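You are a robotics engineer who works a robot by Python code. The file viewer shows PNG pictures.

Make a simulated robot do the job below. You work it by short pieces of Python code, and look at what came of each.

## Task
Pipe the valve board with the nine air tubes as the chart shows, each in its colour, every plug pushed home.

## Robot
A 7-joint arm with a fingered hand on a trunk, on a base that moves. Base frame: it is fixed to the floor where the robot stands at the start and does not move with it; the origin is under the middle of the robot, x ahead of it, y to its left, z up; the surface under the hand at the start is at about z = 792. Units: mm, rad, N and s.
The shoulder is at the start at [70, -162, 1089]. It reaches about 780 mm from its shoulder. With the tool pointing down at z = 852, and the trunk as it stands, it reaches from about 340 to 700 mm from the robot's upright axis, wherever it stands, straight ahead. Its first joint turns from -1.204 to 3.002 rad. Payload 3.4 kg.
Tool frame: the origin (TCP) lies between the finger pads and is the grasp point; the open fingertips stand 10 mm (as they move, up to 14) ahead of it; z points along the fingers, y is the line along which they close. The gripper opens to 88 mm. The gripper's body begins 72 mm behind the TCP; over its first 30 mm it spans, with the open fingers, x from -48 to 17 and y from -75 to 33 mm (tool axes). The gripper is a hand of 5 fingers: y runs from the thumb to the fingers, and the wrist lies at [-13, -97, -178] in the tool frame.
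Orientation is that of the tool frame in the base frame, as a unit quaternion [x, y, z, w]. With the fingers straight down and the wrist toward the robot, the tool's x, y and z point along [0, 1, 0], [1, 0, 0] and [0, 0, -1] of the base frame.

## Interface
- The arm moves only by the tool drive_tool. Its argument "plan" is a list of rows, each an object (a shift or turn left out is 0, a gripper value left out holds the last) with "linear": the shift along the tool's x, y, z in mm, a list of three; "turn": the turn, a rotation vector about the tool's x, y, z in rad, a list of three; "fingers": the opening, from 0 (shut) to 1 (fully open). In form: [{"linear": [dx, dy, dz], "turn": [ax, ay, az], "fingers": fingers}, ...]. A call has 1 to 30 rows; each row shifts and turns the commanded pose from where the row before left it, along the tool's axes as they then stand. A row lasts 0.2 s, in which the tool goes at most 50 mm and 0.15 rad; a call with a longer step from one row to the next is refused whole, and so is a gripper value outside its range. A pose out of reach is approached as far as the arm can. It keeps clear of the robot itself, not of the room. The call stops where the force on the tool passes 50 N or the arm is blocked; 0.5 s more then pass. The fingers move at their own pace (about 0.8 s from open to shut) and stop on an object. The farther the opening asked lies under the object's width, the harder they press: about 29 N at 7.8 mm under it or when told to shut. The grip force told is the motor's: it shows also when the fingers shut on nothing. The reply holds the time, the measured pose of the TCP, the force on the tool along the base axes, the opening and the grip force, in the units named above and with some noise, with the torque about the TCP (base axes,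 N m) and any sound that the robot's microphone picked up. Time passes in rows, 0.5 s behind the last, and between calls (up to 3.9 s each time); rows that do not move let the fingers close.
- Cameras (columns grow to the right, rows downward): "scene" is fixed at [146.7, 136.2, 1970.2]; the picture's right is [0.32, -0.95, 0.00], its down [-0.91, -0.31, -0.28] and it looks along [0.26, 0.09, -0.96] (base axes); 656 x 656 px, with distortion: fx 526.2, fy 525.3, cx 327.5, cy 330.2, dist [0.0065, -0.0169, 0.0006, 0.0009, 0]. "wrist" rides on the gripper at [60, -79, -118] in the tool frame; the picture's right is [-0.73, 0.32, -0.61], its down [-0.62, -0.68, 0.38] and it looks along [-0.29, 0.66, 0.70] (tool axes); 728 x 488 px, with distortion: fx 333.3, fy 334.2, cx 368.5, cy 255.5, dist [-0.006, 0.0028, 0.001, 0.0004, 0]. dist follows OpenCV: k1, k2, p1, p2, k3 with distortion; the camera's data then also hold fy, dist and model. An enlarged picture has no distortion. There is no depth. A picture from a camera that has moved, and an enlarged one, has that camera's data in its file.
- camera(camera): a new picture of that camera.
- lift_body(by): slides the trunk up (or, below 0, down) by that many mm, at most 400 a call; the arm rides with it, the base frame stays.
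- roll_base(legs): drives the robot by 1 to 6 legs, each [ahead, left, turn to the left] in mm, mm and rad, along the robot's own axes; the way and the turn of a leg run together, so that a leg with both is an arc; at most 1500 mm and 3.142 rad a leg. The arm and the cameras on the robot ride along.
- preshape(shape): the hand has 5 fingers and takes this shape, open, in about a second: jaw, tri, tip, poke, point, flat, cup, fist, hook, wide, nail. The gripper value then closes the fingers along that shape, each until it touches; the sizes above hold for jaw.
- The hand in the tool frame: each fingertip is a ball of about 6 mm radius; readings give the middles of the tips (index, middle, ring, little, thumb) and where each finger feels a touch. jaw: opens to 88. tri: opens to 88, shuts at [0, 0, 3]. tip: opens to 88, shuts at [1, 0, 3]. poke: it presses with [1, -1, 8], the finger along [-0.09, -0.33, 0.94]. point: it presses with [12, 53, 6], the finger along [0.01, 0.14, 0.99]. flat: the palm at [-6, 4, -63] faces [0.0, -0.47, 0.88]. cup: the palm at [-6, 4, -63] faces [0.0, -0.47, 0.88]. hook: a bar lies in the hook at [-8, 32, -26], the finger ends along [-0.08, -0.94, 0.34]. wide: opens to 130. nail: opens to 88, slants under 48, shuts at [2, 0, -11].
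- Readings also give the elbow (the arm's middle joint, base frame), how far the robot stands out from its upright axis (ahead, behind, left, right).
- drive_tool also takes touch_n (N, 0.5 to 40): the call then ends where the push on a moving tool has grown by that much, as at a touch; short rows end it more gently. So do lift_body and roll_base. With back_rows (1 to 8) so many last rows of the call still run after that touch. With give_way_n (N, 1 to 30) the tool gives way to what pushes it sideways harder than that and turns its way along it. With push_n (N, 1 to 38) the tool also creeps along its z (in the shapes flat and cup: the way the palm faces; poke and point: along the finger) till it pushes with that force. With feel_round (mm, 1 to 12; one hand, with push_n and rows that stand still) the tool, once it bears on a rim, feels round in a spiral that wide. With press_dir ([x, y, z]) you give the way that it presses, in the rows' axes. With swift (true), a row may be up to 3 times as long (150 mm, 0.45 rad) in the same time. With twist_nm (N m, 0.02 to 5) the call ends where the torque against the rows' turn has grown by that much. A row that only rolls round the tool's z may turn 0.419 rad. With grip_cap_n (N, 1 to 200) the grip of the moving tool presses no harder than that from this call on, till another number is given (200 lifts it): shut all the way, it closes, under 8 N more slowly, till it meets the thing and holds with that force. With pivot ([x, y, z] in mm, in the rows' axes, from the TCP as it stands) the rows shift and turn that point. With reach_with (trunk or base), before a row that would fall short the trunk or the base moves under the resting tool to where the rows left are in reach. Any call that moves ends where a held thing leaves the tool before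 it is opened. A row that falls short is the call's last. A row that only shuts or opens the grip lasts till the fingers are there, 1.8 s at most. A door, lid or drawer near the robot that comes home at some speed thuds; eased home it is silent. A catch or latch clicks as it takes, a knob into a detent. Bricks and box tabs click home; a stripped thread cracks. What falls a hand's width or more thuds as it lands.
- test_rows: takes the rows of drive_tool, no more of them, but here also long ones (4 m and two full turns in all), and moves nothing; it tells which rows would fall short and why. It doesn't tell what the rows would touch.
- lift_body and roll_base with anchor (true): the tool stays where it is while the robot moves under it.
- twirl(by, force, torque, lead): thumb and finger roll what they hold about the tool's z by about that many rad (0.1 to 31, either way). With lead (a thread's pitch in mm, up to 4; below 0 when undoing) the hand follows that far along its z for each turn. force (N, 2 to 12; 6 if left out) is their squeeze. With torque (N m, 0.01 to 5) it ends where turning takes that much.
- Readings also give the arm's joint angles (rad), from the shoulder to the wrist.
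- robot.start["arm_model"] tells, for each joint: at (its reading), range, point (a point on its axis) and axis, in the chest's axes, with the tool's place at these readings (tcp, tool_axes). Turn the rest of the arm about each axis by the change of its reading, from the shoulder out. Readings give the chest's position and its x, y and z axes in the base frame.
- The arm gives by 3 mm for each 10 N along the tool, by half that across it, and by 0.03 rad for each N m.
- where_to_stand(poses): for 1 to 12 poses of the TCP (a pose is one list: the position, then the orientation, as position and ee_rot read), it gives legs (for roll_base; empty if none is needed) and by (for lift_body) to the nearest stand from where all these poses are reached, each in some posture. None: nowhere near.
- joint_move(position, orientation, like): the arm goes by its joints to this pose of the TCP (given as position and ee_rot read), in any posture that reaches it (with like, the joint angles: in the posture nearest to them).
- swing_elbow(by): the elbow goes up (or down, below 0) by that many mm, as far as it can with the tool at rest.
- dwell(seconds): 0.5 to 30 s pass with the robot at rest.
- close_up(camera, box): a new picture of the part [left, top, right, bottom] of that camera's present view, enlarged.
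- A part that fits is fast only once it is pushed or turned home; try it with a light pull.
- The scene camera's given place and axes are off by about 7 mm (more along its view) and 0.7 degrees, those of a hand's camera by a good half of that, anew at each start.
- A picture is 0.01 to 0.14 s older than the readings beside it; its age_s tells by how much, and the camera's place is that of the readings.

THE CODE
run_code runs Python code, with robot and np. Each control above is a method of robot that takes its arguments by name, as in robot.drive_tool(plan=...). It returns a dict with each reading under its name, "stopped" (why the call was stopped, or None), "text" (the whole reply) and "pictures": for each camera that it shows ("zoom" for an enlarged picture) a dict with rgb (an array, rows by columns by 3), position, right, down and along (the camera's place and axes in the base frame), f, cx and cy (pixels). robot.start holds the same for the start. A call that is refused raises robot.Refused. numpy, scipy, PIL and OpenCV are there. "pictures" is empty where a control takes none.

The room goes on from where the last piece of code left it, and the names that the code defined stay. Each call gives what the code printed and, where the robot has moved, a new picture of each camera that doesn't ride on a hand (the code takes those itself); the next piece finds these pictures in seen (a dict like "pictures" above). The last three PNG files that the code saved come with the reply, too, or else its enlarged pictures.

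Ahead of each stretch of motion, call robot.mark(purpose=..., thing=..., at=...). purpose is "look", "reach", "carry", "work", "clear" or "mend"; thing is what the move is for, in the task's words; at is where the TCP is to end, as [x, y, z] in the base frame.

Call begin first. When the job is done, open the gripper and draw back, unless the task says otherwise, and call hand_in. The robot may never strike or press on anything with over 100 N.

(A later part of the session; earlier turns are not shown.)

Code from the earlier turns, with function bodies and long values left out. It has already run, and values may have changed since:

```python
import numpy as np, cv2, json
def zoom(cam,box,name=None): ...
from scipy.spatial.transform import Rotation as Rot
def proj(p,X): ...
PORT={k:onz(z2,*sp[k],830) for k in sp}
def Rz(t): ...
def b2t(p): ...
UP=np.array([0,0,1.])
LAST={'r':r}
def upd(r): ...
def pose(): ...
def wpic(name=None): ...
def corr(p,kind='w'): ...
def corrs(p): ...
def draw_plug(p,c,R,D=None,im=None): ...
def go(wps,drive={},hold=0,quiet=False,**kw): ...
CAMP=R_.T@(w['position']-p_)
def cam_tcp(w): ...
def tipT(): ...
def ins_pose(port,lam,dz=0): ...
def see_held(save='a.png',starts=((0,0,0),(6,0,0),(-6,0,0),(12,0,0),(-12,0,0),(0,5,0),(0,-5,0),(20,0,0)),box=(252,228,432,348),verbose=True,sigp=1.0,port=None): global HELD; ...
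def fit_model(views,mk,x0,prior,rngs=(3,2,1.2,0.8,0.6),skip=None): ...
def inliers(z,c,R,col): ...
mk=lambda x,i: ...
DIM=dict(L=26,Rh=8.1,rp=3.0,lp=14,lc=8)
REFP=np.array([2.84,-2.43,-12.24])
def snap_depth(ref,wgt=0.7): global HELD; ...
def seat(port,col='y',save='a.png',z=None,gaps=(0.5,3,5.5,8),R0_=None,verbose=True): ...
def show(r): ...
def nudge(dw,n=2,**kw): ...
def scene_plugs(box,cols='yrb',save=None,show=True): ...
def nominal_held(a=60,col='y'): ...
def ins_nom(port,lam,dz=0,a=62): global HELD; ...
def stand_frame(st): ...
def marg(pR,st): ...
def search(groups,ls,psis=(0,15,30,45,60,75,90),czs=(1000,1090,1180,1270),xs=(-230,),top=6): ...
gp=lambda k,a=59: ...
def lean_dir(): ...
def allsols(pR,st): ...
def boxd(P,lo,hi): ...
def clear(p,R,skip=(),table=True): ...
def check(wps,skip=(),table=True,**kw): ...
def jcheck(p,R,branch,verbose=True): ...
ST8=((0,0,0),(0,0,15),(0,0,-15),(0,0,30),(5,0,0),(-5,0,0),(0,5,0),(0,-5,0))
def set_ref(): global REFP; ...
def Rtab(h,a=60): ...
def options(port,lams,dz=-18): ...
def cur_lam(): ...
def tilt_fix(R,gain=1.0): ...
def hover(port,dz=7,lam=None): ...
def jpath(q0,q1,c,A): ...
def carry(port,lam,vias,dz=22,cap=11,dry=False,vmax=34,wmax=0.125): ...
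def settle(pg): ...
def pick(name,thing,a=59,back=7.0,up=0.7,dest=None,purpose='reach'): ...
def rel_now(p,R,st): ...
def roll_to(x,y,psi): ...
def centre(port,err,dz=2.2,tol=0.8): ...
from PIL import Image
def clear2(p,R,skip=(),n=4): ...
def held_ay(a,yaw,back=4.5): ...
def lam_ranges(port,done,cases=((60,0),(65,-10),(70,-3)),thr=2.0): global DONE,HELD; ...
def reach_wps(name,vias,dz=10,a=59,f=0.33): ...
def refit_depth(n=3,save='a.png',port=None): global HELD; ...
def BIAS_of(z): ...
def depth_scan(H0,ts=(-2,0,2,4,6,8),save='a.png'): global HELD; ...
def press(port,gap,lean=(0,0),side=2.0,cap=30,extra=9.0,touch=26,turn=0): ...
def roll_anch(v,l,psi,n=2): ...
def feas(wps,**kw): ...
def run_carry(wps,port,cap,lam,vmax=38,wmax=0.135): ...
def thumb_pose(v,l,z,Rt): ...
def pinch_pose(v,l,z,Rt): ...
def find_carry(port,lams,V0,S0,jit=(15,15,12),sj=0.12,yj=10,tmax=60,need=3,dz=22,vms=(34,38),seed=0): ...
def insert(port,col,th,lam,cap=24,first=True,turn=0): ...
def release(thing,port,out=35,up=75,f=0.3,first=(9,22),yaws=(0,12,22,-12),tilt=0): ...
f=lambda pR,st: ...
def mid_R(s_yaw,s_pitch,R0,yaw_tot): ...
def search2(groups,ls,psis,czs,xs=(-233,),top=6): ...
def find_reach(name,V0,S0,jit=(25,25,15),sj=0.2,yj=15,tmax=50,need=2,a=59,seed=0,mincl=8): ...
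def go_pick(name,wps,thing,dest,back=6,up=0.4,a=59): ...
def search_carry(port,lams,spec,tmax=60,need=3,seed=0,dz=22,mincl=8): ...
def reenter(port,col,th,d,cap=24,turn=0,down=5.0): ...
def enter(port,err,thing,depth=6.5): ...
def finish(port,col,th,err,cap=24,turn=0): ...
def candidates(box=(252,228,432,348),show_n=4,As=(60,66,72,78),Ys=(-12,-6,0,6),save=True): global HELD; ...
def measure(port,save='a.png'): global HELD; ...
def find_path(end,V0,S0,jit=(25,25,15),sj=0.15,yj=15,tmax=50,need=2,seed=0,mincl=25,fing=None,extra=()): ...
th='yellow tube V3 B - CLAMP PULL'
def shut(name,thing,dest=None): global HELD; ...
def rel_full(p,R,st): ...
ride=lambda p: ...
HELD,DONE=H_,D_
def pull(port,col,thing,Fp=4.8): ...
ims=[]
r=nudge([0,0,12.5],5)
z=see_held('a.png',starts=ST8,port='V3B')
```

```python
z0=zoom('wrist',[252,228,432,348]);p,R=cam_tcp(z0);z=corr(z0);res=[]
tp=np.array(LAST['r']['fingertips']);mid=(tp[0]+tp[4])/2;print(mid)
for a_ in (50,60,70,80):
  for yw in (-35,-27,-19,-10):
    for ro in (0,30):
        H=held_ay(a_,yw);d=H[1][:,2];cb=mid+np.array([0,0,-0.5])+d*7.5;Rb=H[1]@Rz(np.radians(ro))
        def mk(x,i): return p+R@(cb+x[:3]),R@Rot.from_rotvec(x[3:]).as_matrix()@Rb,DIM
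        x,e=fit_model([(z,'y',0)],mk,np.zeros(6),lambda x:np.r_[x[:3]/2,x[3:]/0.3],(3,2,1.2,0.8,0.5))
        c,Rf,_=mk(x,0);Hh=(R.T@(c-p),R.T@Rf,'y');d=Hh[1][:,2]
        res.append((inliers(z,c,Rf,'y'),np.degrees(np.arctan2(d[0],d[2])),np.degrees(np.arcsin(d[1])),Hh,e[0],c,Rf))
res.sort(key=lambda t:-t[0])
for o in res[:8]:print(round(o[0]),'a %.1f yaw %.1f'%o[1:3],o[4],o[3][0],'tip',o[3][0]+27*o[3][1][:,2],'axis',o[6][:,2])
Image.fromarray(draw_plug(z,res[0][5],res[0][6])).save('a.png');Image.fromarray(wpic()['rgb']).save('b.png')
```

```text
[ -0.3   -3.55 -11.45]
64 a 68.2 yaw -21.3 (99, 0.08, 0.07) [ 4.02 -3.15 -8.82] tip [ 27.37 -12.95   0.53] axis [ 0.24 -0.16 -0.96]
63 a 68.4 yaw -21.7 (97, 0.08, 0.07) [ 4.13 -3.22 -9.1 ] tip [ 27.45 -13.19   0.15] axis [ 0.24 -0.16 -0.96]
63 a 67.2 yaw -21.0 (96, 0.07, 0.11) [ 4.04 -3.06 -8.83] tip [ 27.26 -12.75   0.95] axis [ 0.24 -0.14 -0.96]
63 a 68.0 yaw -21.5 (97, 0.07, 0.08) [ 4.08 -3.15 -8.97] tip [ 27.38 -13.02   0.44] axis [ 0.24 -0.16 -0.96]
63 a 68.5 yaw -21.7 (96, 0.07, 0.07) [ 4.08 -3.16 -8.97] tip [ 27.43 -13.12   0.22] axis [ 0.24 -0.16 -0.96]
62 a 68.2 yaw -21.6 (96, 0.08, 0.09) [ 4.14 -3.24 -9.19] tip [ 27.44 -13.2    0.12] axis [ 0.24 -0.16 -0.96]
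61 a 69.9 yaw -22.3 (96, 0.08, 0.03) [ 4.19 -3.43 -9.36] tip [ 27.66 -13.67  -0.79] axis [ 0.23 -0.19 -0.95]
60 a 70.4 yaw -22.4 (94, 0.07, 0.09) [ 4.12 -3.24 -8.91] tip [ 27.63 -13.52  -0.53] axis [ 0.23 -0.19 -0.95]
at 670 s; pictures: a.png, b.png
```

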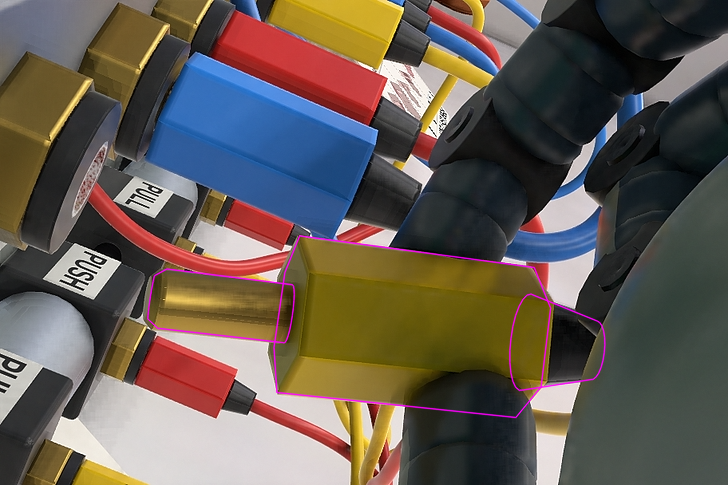

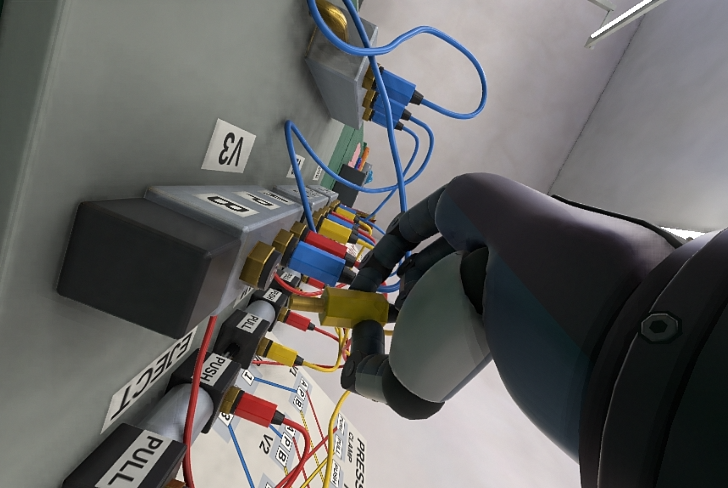

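```python
HELD=res[0][3];set_ref();SKEW=[]
options('V3B',(213,221,229))
p1,R1=ins_pose('V3B',221,8)
print(np.degrees(Rot.from_matrix(R1@pose()[1].T).as_rotvec()),p1-pose()[0],feas([(p1,R1),ins_pose('V3B',221,-18)],vmax=9,wmax=0.06)[:2])
print('tip now',pose()[0]+pose()[1]@tipT()-PORT['V3B'])
```

```text
pinch on axis [ 1.84 -2.24 -9.69] behind centre 2.5
213 cam [ 132. -315.  809.] (6.6, 'V3', 'tIP') [('norm', 0.49), ('flip-', 0.34), ('flip+', 0.35)]
221 cam [ 148. -326.  809.] (6.6, 'V3', 'tIP') [('norm', 0.36), ('flip-', 0.27), ('flip+', 0.26)]
229 cam [ 166. -334.  809.] (6.6, 'V3', 'tIP') [('norm', 0.23), ('flip-', 0.17), ('flip+', 0.16)]
[ 9.68 13.24 -6.15] [ 0.81 -2.87 -0.53] (True, 10)
tip now [ 6.85 -2.   10.09]
at 670 s; pictures: scene
```

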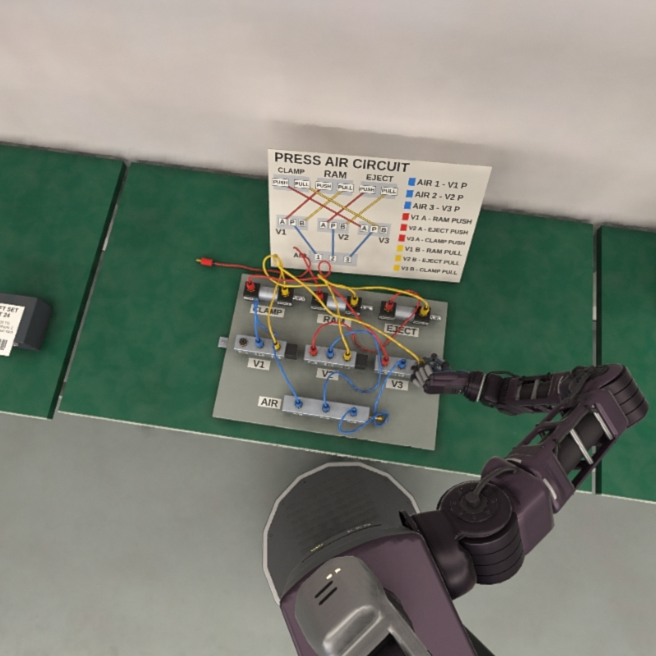

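```python
def ref_from_tips(off=(0,0.6,-1.0)):
    global HELD,REFP
    tp=np.array(LAST['r']['fingertips']);m=(tp[0]+tp[4])/2+off;c=HELD[0];d=HELD[1][:,2];v=c-CAMP;v/=np.linalg.norm(v)
    s,b=np.linalg.lstsq(np.c_[v,-d],m-c,rcond=None)[0];HELD=(c+s*v,HELD[1],HELD[2]);REFP=HELD[0]-b*d;print('depth shift %.1f back %.1f'%(s,b),REFP,'miss',REFP-m)
ref_from_tips()
robot.mark(purpose='mend',thing=th,at=ins_pose('V3B',219,2)[0].tolist())
SKEW=[]
err=hover('V3B',6,219);show(LAST['r'])
Image.fromarray(wpic()['rgb']).save('b.png')
```

```text
depth shift -2.5 back 5.7 [  0.03  -2.38 -12.68] miss [ 0.33  0.57 -0.23]
a 74.0 yaw -10.9 (fingers -12.2) 68 (92, 0.05, -0.1) spread 0.8 axis [-0.19  0.07 -0.98] ring [0. 0. 0.] 2.2 tip error [-4.58  2.67  7.92]
[454.3, 31.2, 874.8] [0.2, 0.0, 0.0] 12.0 3.9 None [2.6, 7.5, -7.8] [-1.9, -13.4, -12.6] {'touch': [[3.2, 3.8, -9.1], None, None, None, [-1.4, -9.4, -11.5]]}
at 674 s; pictures: scene, a.png, b.png
```

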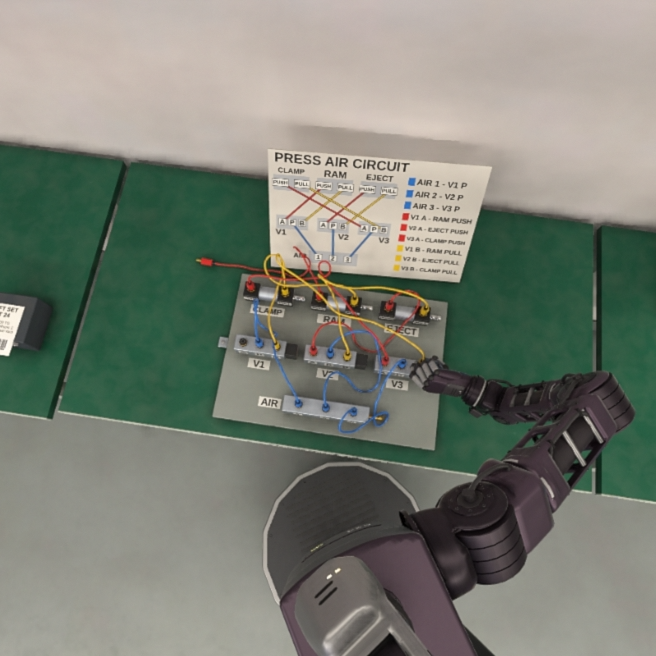

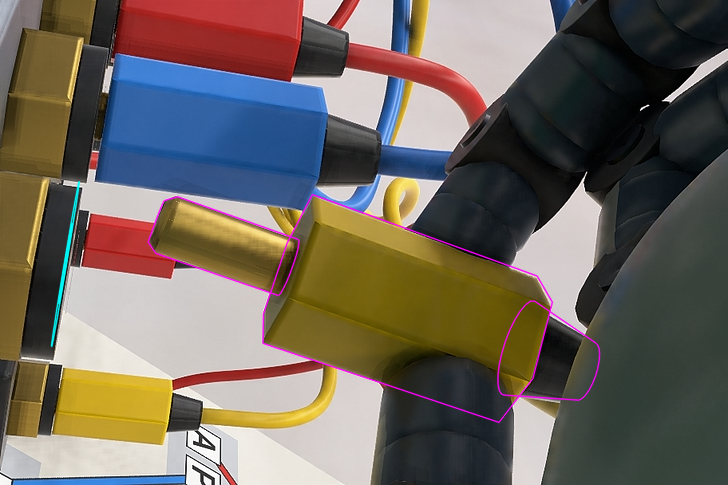

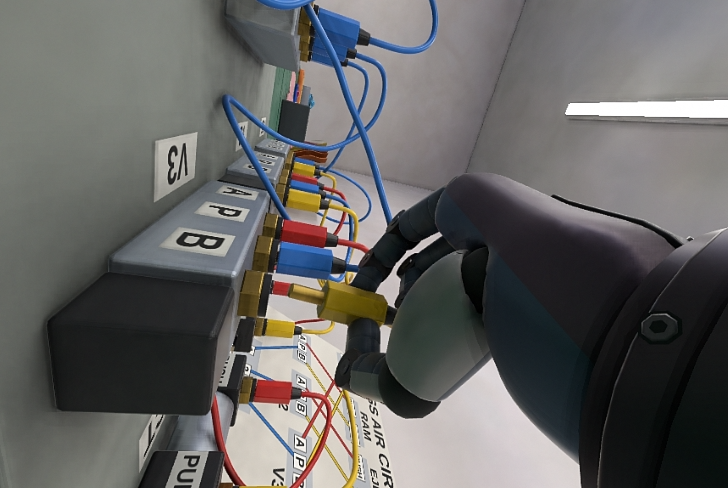

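```python
ref_from_tips()
err=hover('V3B',5,219);show(LAST['r'])
Image.fromarray(wpic()['rgb']).save('b.png')
```

```text
depth shift 1.8 back 5.5 [  0.7   -1.36 -11.73] miss [ 0.35  0.99 -0.53]
a 75.3 yaw -14.3 (fingers -14.6) 60 (93, 0.07, -0.0) spread 1.1 axis [ 0.02 -0.06 -1.  ] ring [0. 0. 0.] 2.9 tip error [ 3.86 -2.89  3.93]
[454.5, 28.2, 872.8] [-0.4, -0.1, 0.5] 12.0 3.9 None [3.6, 7.3, -9.2] [-2.5, -12.7, -11.8] {'touch': [[4.1, 3.6, -8.8], None, None, None, [-0.9, -9.4, -12.1]]}
at 682 s; pictures: scene, a.png, b.png
```

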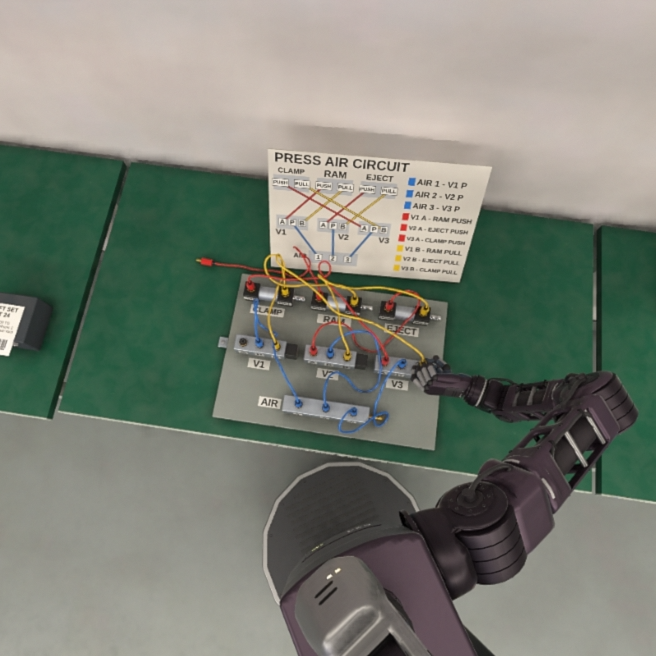

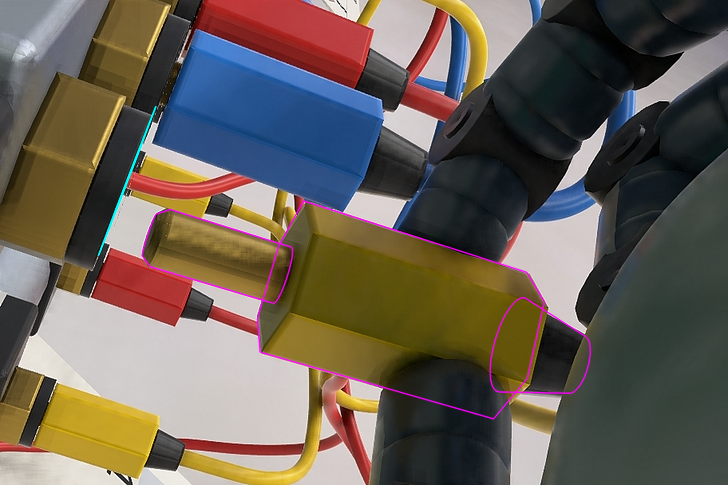

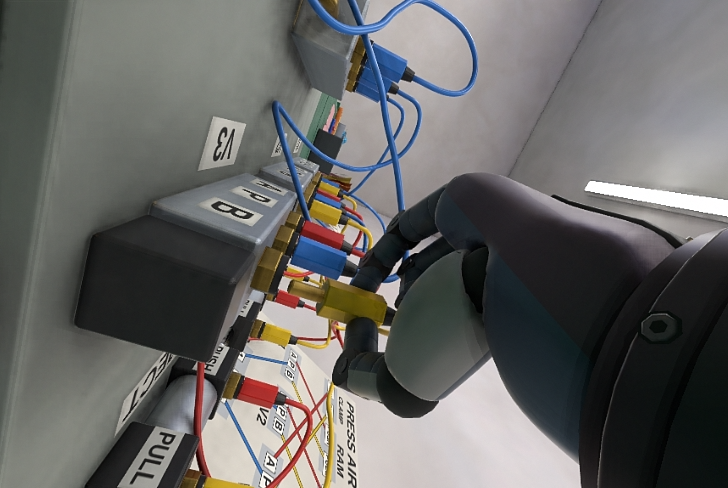

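```python
PORT['V3B']=PORT['V3B']+[0.9,-0.1,0]
ref_from_tips()
p,R=LAST['tcp'];err=p+R@tipT()-PORT['V3B'];print(err)
p0,R0p=pose()
r=go([(p0+np.r_[-err[:2]*0.85,2.5-err[2]],R0p)],vmax=3,quiet=True,n=2,hold=1);show(r)
SKEW=[]
err=measure('V3B');ref_from_tips();p,R=LAST['tcp'];print(p+R@tipT()-PORT['V3B'])
```

```text
depth shift -0.4 back 6.2 [  0.74  -1.62 -11.75] miss [ 0.19  0.48 -0.25]
[ 2.86 -3.21  3.83]
[452.6, 30.8, 872.7] [0.1, 0.6, 0.4] 11.6 3.9 None [3.6, 7.3, -9.2] [-2.5, -12.7, -11.8] {'touch': [[4.3, 4.1, -8.3], None, None, None, [-0.7, -9.6, -11.5]]}
a 76.3 yaw -14.2 (fingers -17.0) 64 (94, 0.07, 0.02) spread 1.0 axis [ 0.01 -0.07 -1.  ] ring [-0.21  0.17 -0.74] 4.6 tip error [-0.32  1.23  2.92]
depth shift -0.1 back 6.2 [  0.72  -1.66 -11.73] miss [ 0.17  0.44 -0.23]
[-0.57  1.28  2.15]
at 683 s; pictures: scene, a.png
```

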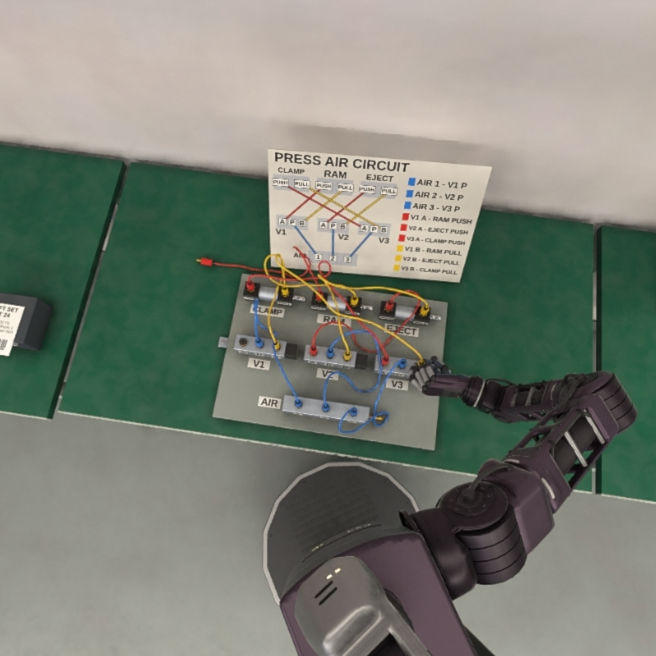

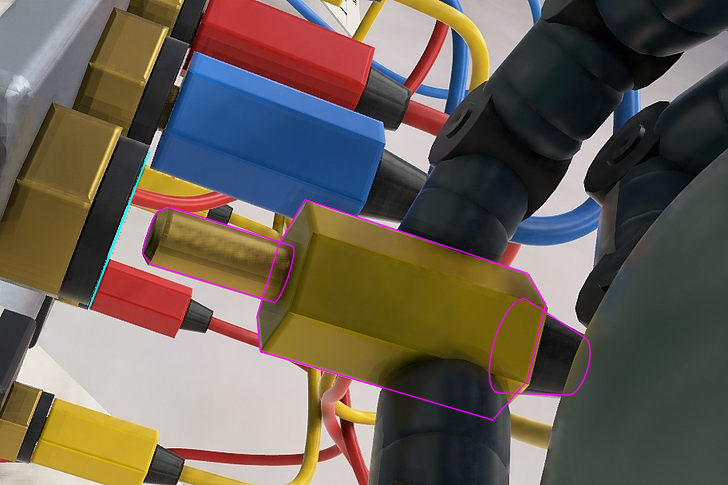

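```python
err=np.array([-0.3,1.4,3.3])
dep=enter('V3B',err,th)
g,c,R=seat('V3B','y',save='b.png',gaps=(5,7,9,12,14))
z=zoom('wrist',[252,228,432,348]);Image.fromarray(np.clip(z['rgb']*1.3,0,255).astype(np.uint8)).save('c.png')
```

```text
[453.6, 31.4, 866.7] [0.6, -0.1, 1.7] 20.1 4.1 stopped in row 5: the force on the tool changed by as much as was asked; the commanded pose now lies on the row's line, as far along as the tool got [3.4, 6.1, -8.7] [-2.5, -12.7, -11.8] {'touch': [[1.6, 5.0, -10.1], None, None, None, [-0.6, -8.9, -12.5]], 'stopped in row 5': "the force on the tool changed by as much as was asked; the commanded pose now lies on the row's line, as far along as the tool got"}
depth about 2.7 drift [1.  0.6]
gap 13.4 lean of top (deg) [-0.37  3.94] shift [-0.31 -0.  ] (82, 0.05, 0.01) [(64, 13.4), (64, 13.4), (63, 13.4), (58, 13.5)]
at 684 s; pictures: scene, b.png, c.png
```

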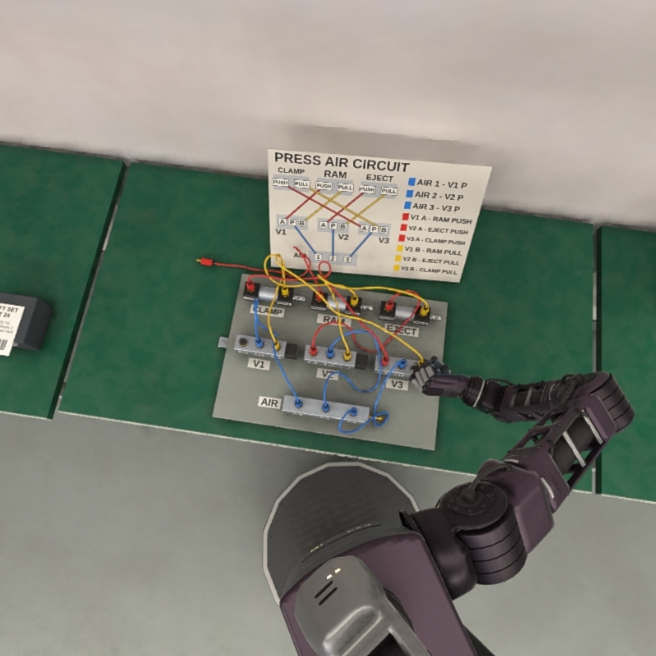

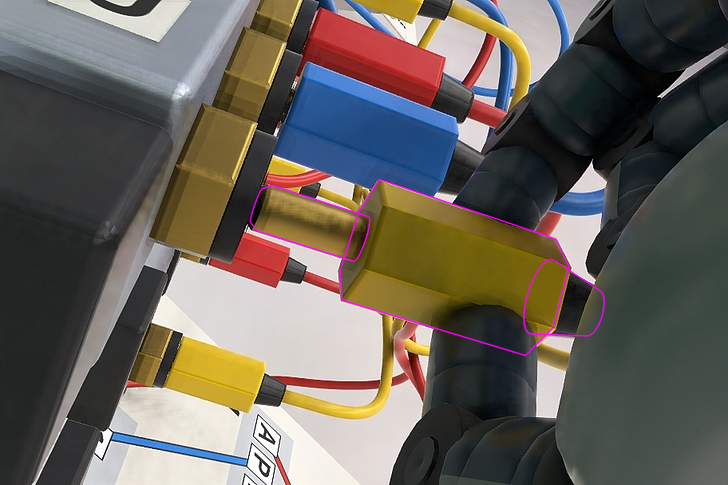

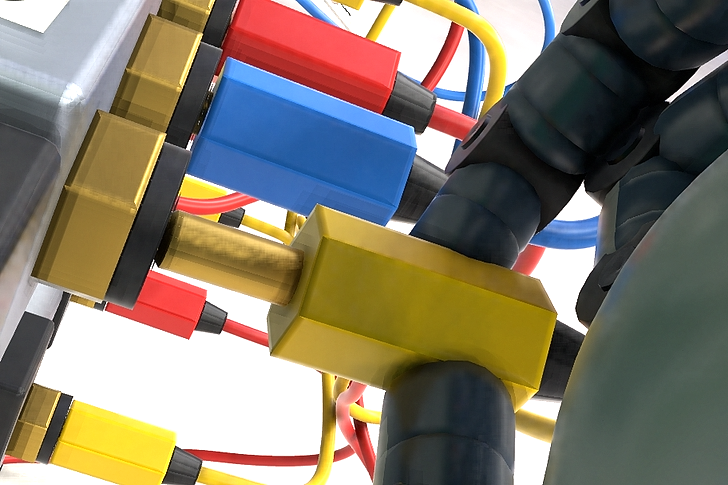

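```python
H_keep=HELD
outs=[]
for rep in range(3):
    z0=zoom('wrist',[252,228,432,348]);p,R=cam_tcp(z0);z=corr(z0);res=[]
    v=HELD[0]-CAMP;v/=np.linalg.norm(v)
    for s_ in (-3,0,3):
      for ro in (0,20,40):
        cb=HELD[0]+v*s_;Rb=HELD[1]@Rz(np.radians(ro))
        def mk(x,i): return p+R@(cb+x[:3]),R@Rot.from_rotvec(x[3:]).as_matrix()@Rb,DIM
        x,e=fit_model([(z,'y',0)],mk,np.zeros(6),lambda x:np.r_[x[:3]/8,x[3:]/0.3],(2,1.2,0.8,0.5,0.5))
        c,Rf,_=mk(x,0);res.append((inliers(z,c,Rf,'y'),c+27*Rf[:,2]-PORT['V3B'],Rf[:,2],e[0],c,Rf))
    res.sort(key=lambda t:-t[0])
    for o in res[:3]:print(round(o[0]),'tip-port',o[1],'axis',o[2],o[3])
print('view dir',(PORT['V3B']-z['position'])/np.linalg.norm(PORT['V3B']-z['position']),np.linalg.norm(PORT['V3B']-z['position']))
HELD=(R.T@(res[0][4]-p),R.T@res[0][5],'y');ref_from_tips();print('by tips',p+R@tipT()-PORT['V3B'])
z2=corr(zoom('wrist',[255,245,345,305]));im=np.clip(z2['rgb']*1.5,0,255).astype(np.uint8).copy()
a=np.linspace(0,2*np.pi,60)
for rr,dz in((8,0),(8,-3)):cv2.polylines(im,[(proj(z2,PORT['V3B']+[0,0,dz]+rr*np.c_[np.cos(a),np.sin(a),0*a])*8).astype(np.int32)],True,(0,255,255),1,cv2.LINE_AA,3)
Image.fromarray(im).save('a.png')
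```

```text
67 tip-port [-0.34 -0.21 -0.57] axis [ 0.01 -0.07 -1.  ] (95, 0.05, 0.02)
67 tip-port [-0.32 -0.14 -0.57] axis [ 0.01 -0.07 -1.  ] (95, 0.05, 0.02)
66 tip-port [-0.33 -0.16 -0.57] axis [ 0.01 -0.07 -1.  ] (95, 0.05, 0.02)
67 tip-port [-0.34 -0.19 -0.57] axis [ 0.01 -0.07 -1.  ] (94, 0.06, 0.02)
67 tip-port [-0.34 -0.19 -0.57] axis [ 0.01 -0.07 -1.  ] (95, 0.06, 0.02)
67 tip-port [-0.31 -0.05 -0.57] axis [ 0.01 -0.07 -1.  ] (94, 0.05, 0.02)
67 tip-port [-0.36 -0.29 -0.57] axis [ 0.   -0.07 -1.  ] (95, 0.05, 0.02)
67 tip-port [-0.34 -0.2  -0.57] axis [ 0.01 -0.07 -1.  ] (95, 0.05, 0.02)
67 tip-port [-0.32 -0.1  -0.57] axis [ 0.01 -0.07 -1.  ] (94, 0.06, 0.02)
view dir [0.24 0.97 0.04] 139.614587808796
depth shift -1.2 back 4.8 [  0.77  -1.86 -11.69] miss [ 0.32  0.84 -0.44]
by tips [-0.62 -1.39 -0.86]
at 684 s; pictures: a.png
```

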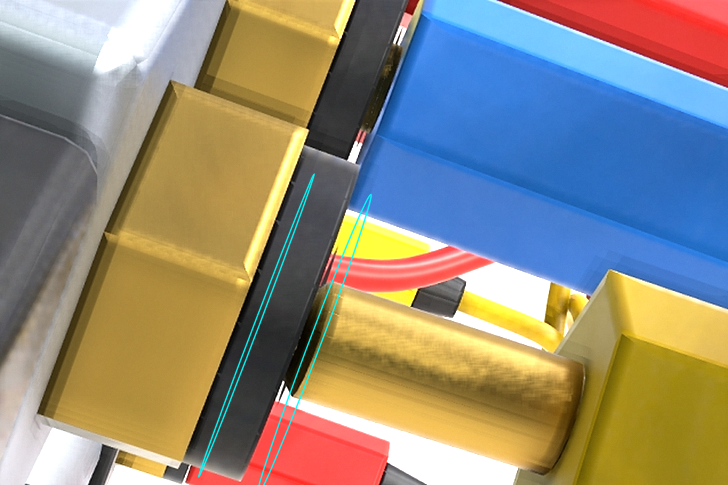

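```python
z=zoom('scene',[400,348,440,388]);Image.fromarray(z['rgb']).save('a.png')
print(DIM)
z2=corr(zoom('wrist',[250,238,355,308]));Image.fromarray(np.clip(z2['rgb']*1.5,0,255).astype(np.uint8)).resize((1456,970),Image.LANCZOS).save('b.png')
print(z2['f'],z2['rgb'].shape)
```

```text
{'L': 26, 'Rh': 8.1, 'rp': 3.0, 'lp': 14, 'lc': 8}
2307.5 (485, 728, 3)
at 684 s; pictures: a.png, b.png
```

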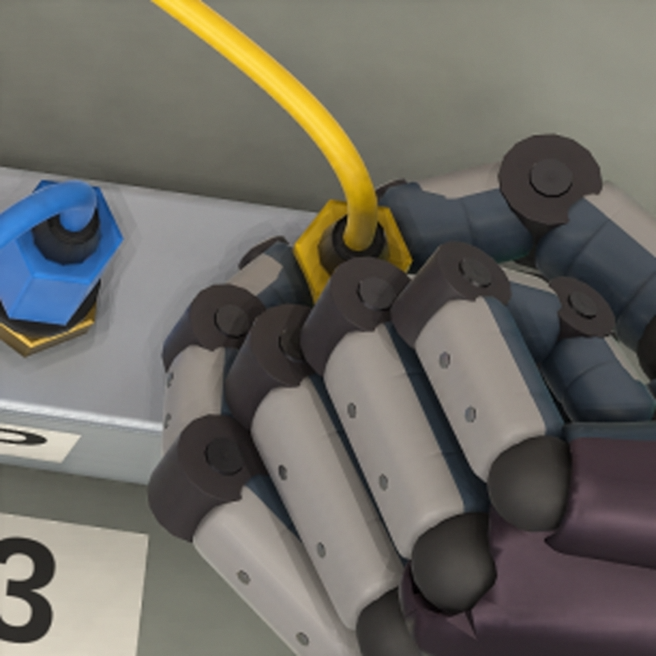

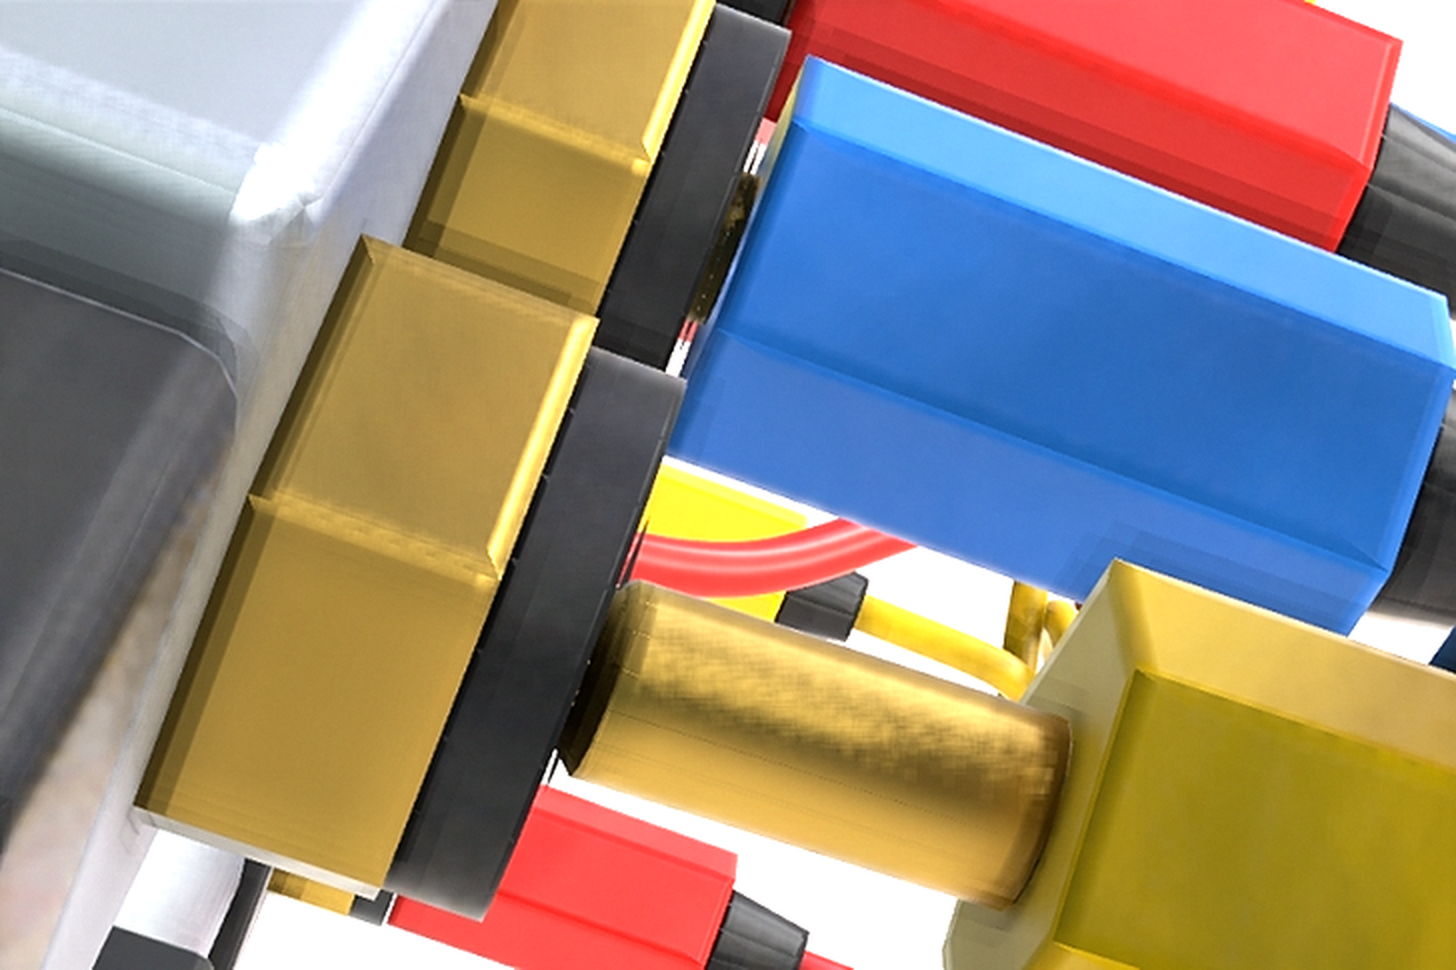

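```python
zs=corrs(zoom('scene',[392,348,440,396]));im=zs['rgb'].copy()
Rf=res[0][5];c=res[0][4]
for P_,dz in((PORT['V3P'],27.1),(PORT['V3P'],35.1),(PORT['V3A'],26.4),(PORT['V3B']-[0.9,-0.1,0],39.7),(PORT['V3B']-[0.9,-0.1,0],47.7)):
    a=np.linspace(0,2*np.pi,60);rr=8.1 if dz in(27.1,26.4,39.7) else 2.8
    cv2.polylines(im,[(proj(zs,P_+[0,0,dz]+rr*np.c_[np.cos(a),np.sin(a),0*a])*8).astype(np.int32)],True,(0,255,255),1,cv2.LINE_AA,3)
cv2.polylines(im,[(proj(zs,PORT['V3P']+[0,0,-3]+9.9*np.c_[np.cos(a),np.sin(a),0*a])*8).astype(np.int32)],True,(255,0,255),1,cv2.LINE_AA,3)
print(proj(zs,[PORT['V3B']+[0,0,40],PORT['V3B']+[0,1,40],PORT['V3B']+[1,0,40]]))
Image.fromarray(im[100:400,60:520]).resize((1380,900),Image.LANCZOS).save('a.png')
```

```text
[[412.55 200.09]
 [406.42 198.05]
 [414.32 194.21]]
at 684 s; pictures: a.png
```

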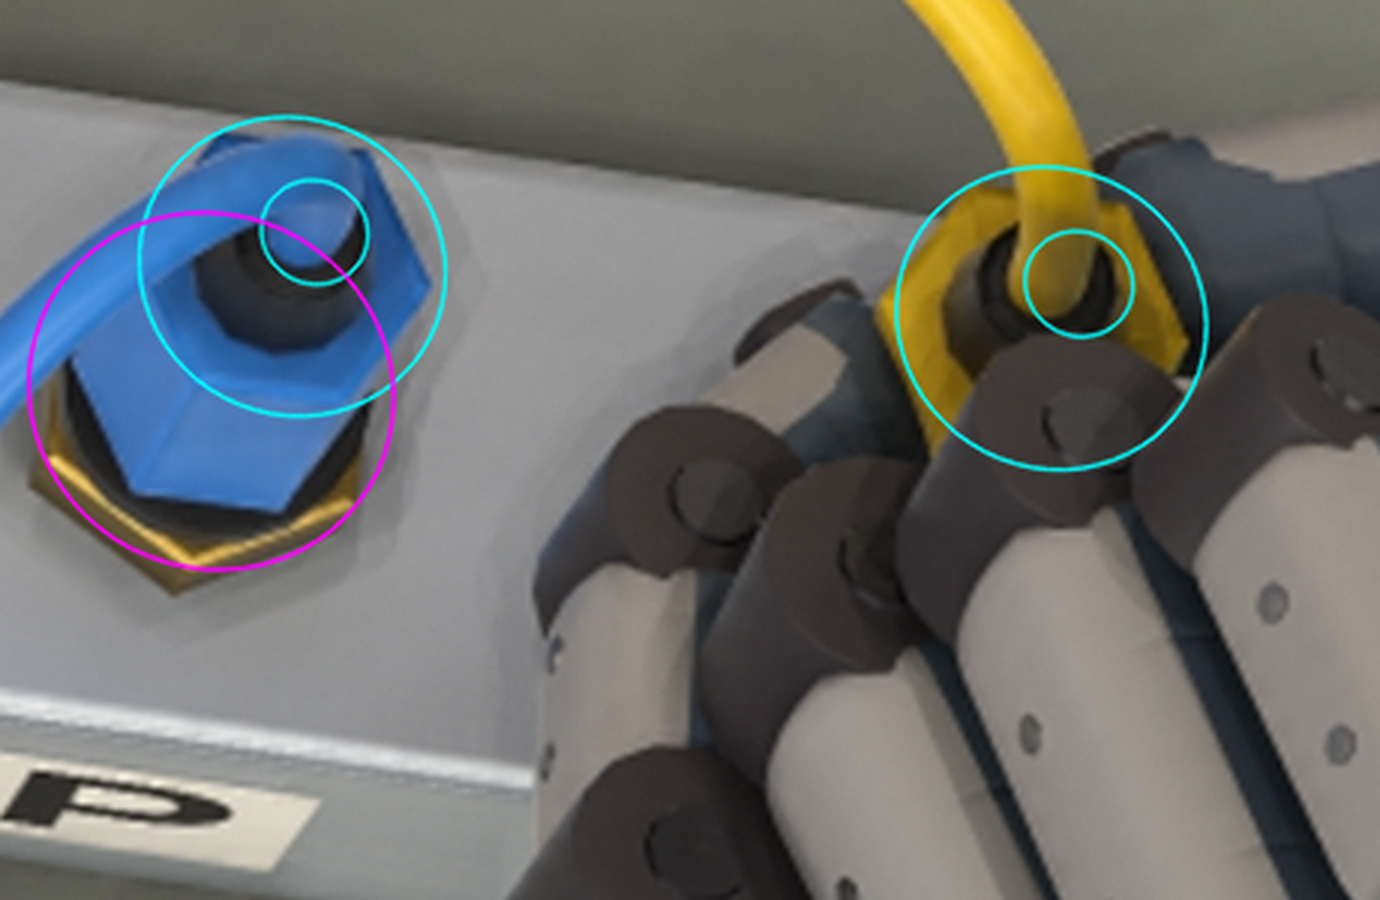

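```python
p0,R0p=pose()
robot.mark(purpose='mend',thing=th,at=(p0+[-0.5,2,-6]).tolist())
D=[np.array(d) for d in ([0,0,2.5],[0,0.3,2.0],[-0.5,1.4,0.3],[-0.2,0.6,-0.8])]
r=upd(robot.drive_tool(plan=[{'linear':(R0p.T@d).tolist()} for d in D]+[{'linear':[0,0,0]}]));show(r)
SKEW=[]
err=measure('V3B');ref_from_tips();p,R=LAST['tcp'];print(p+R@tipT()-PORT['V3B'])
def top_view(port,gap,ref,box=(392,348,440,396),save='c.png'):
    zs=corrs(zoom('scene',list(box)));im=zs['rgb'].copy();a=np.linspace(0,2*np.pi,60)
    for P_,dz,rr in((PORT[ref],27,8.1),(PORT[ref],35,2.8),(port,gap+26,8.1),(port,gap+34,2.8)):
        cv2.polylines(im,[(proj(zs,P_+[0,0,dz]+rr*np.c_[np.cos(a),np.sin(a),0*a])*8).astype(np.int32)],True,(0,255,255),1,cv2.LINE_AA,3)
    Image.fromarray(im[100:400,60:520]).resize((1380,900),Image.LANCZOS).save(save)
top_view(PORT['V3B']-[0.9,-0.1,0],14+err[2],'V3P')
```

```text
[452.0, 33.5, 871.3] [0.1, 1.3, 0.2] 11.6 4.2 None [3.1, 5.7, -9.8] [-1.3, -13.6, -12.5] {'touch': [[4.4, 3.9, -9.0], None, None, None, [-0.5, -9.4, -10.8]]}
a 80.1 yaw -12.5 (fingers -12.8) 73 (91, 0.04, -0.05) spread 0.3 axis [-0.06 -0.1  -0.99] ring [0. 0. 0.] 3.7 tip error [-3.5  -0.75  1.59]
depth shift -0.3 back 6.3 [  1.13  -2.62 -12.55] miss [ 0.23  0.73 -0.4 ]
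[-3.56 -1.    1.53]
at 685 s; pictures: scene, a.png, c.png
```

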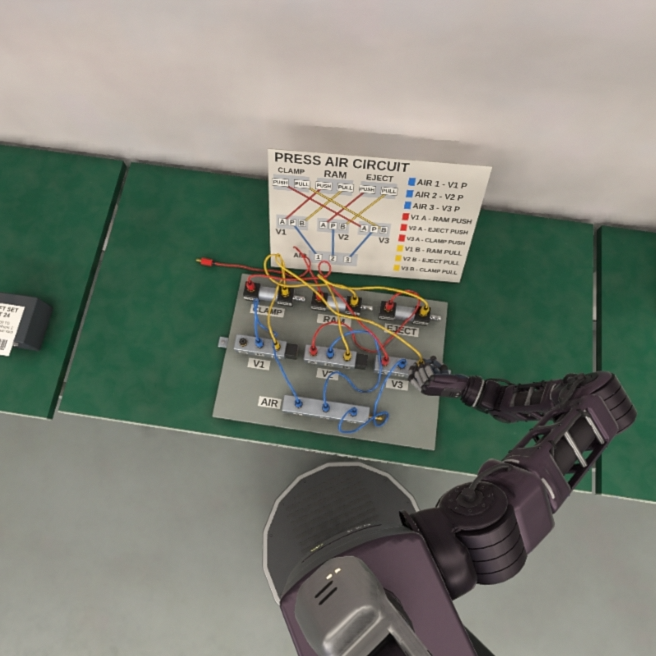

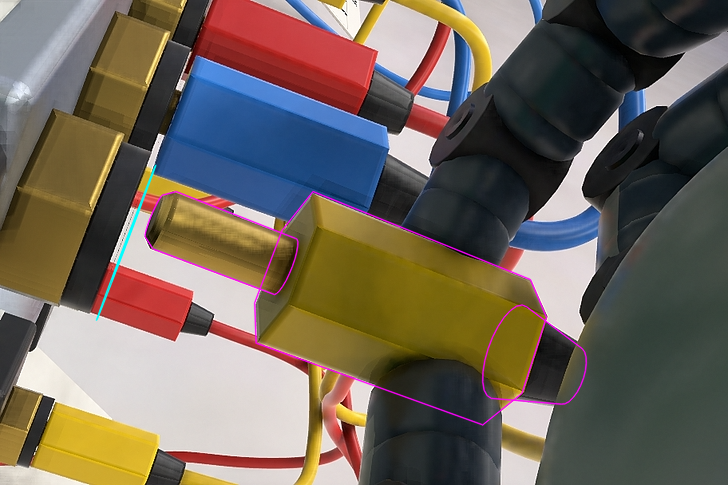

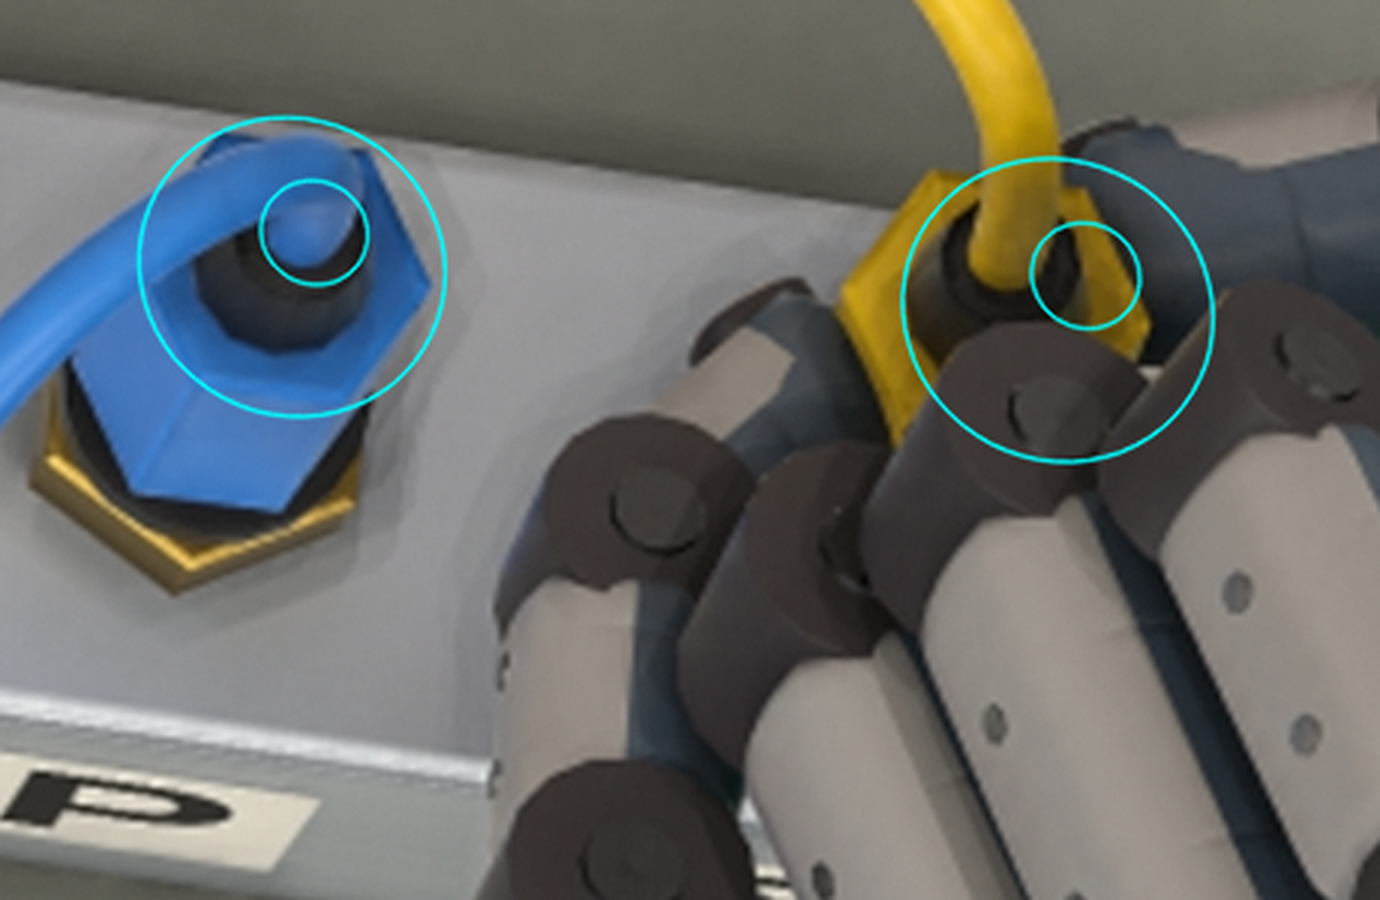

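```python
r=nudge([3.0,1.2,-0.6],2)
SKEW=[]
err=measure('V3B');ref_from_tips();p,R=LAST['tcp'];print(p+R@tipT()-PORT['V3B'])
top_view(PORT['V3B']-[0.9,-0.1,0],16.3,'V3P')
```

```text
[454.2, 34.0, 870.9] [0.1, -0.1, 0.1] 11.2 4.2 None [3.1, 5.7, -9.8] [-1.3, -13.6, -12.5] {'touch': [[3.6, 3.3, -9.9], None, None, None, [0.0, -10.0, -11.2]]}
a 80.3 yaw -12.8 (fingers -12.8) 67 (90, 0.05, -0.08) spread 0.5 axis [-0.05 -0.11 -0.99] ring [0. 0. 0.] 3.1 tip error [-0.24  0.59  1.07]
depth shift 0.2 back 6.2 [  1.15  -2.59 -12.57] miss [ 0.25  0.76 -0.42]
[-0.2   0.77  1.11]
at 686 s; pictures: scene, a.png, c.png
```

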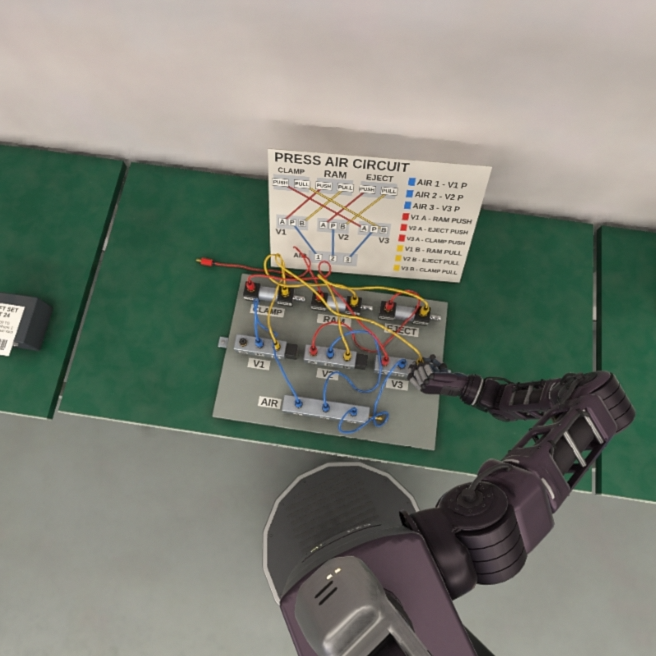

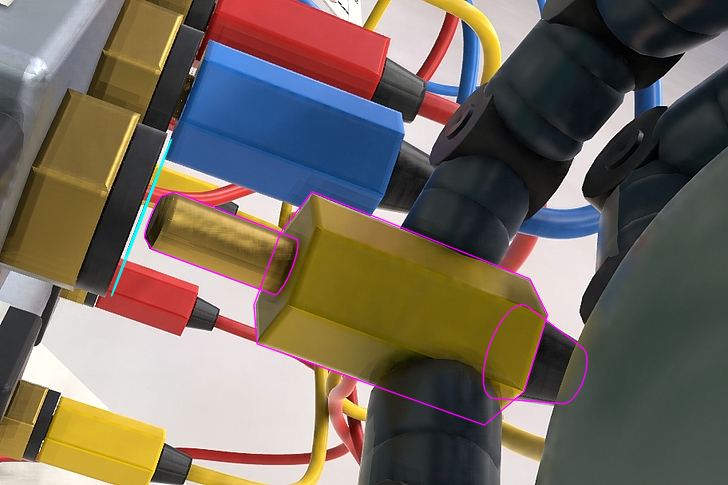

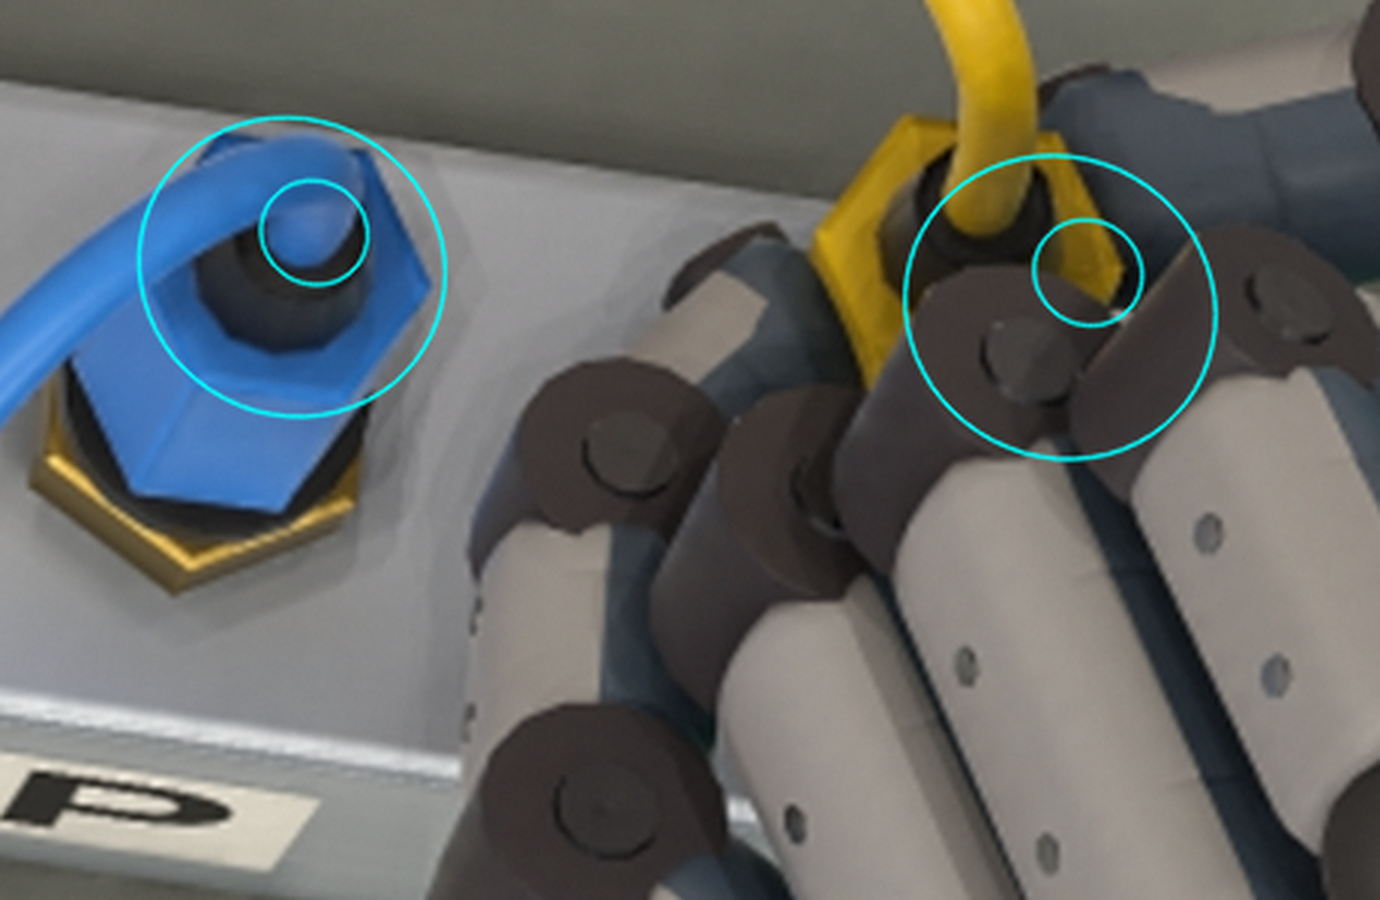

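```python
err=np.array([-0.5,0.8,1.9])
dep=enter('V3B',err,th,depth=7)
g,c,R=seat('V3B','y',save='b.png',gaps=(5,7,9,12,14))
z=zoom('wrist',[252,228,432,348]);Image.fromarray(np.clip(z['rgb']*1.3,0,255).astype(np.uint8)).save('c.png')
p,R_=pose();print('cam',b2t(p+R_@CAMP),clear(p-UP*(g+3),R_,skip=('V3B',)))
```

```text
[455.3, 33.7, 864.4] [0.3, -0.4, 2.8] 21.1 4.2 None [3.1, 5.7, -9.8] [-2.4, -12.7, -11.8] {'touch': [[2.6, 4.0, -10.3], None, None, None, [-1.3, -9.9, -12.1]]}
depth about 4.6 drift [ 1.1 -0.3]
gap 10.3 lean of top (deg) [3.   2.21] shift [-0.4  -0.08] (62, 0.05, 0.12) [(45, 10.3), (45, 9.6), (43, 10.5), (42, 9.2)]
cam [ 161.97 -326.41  825.89] (13.0, 'V3', 'tIP')
at 688 s; pictures: scene, b.png, c.png
```

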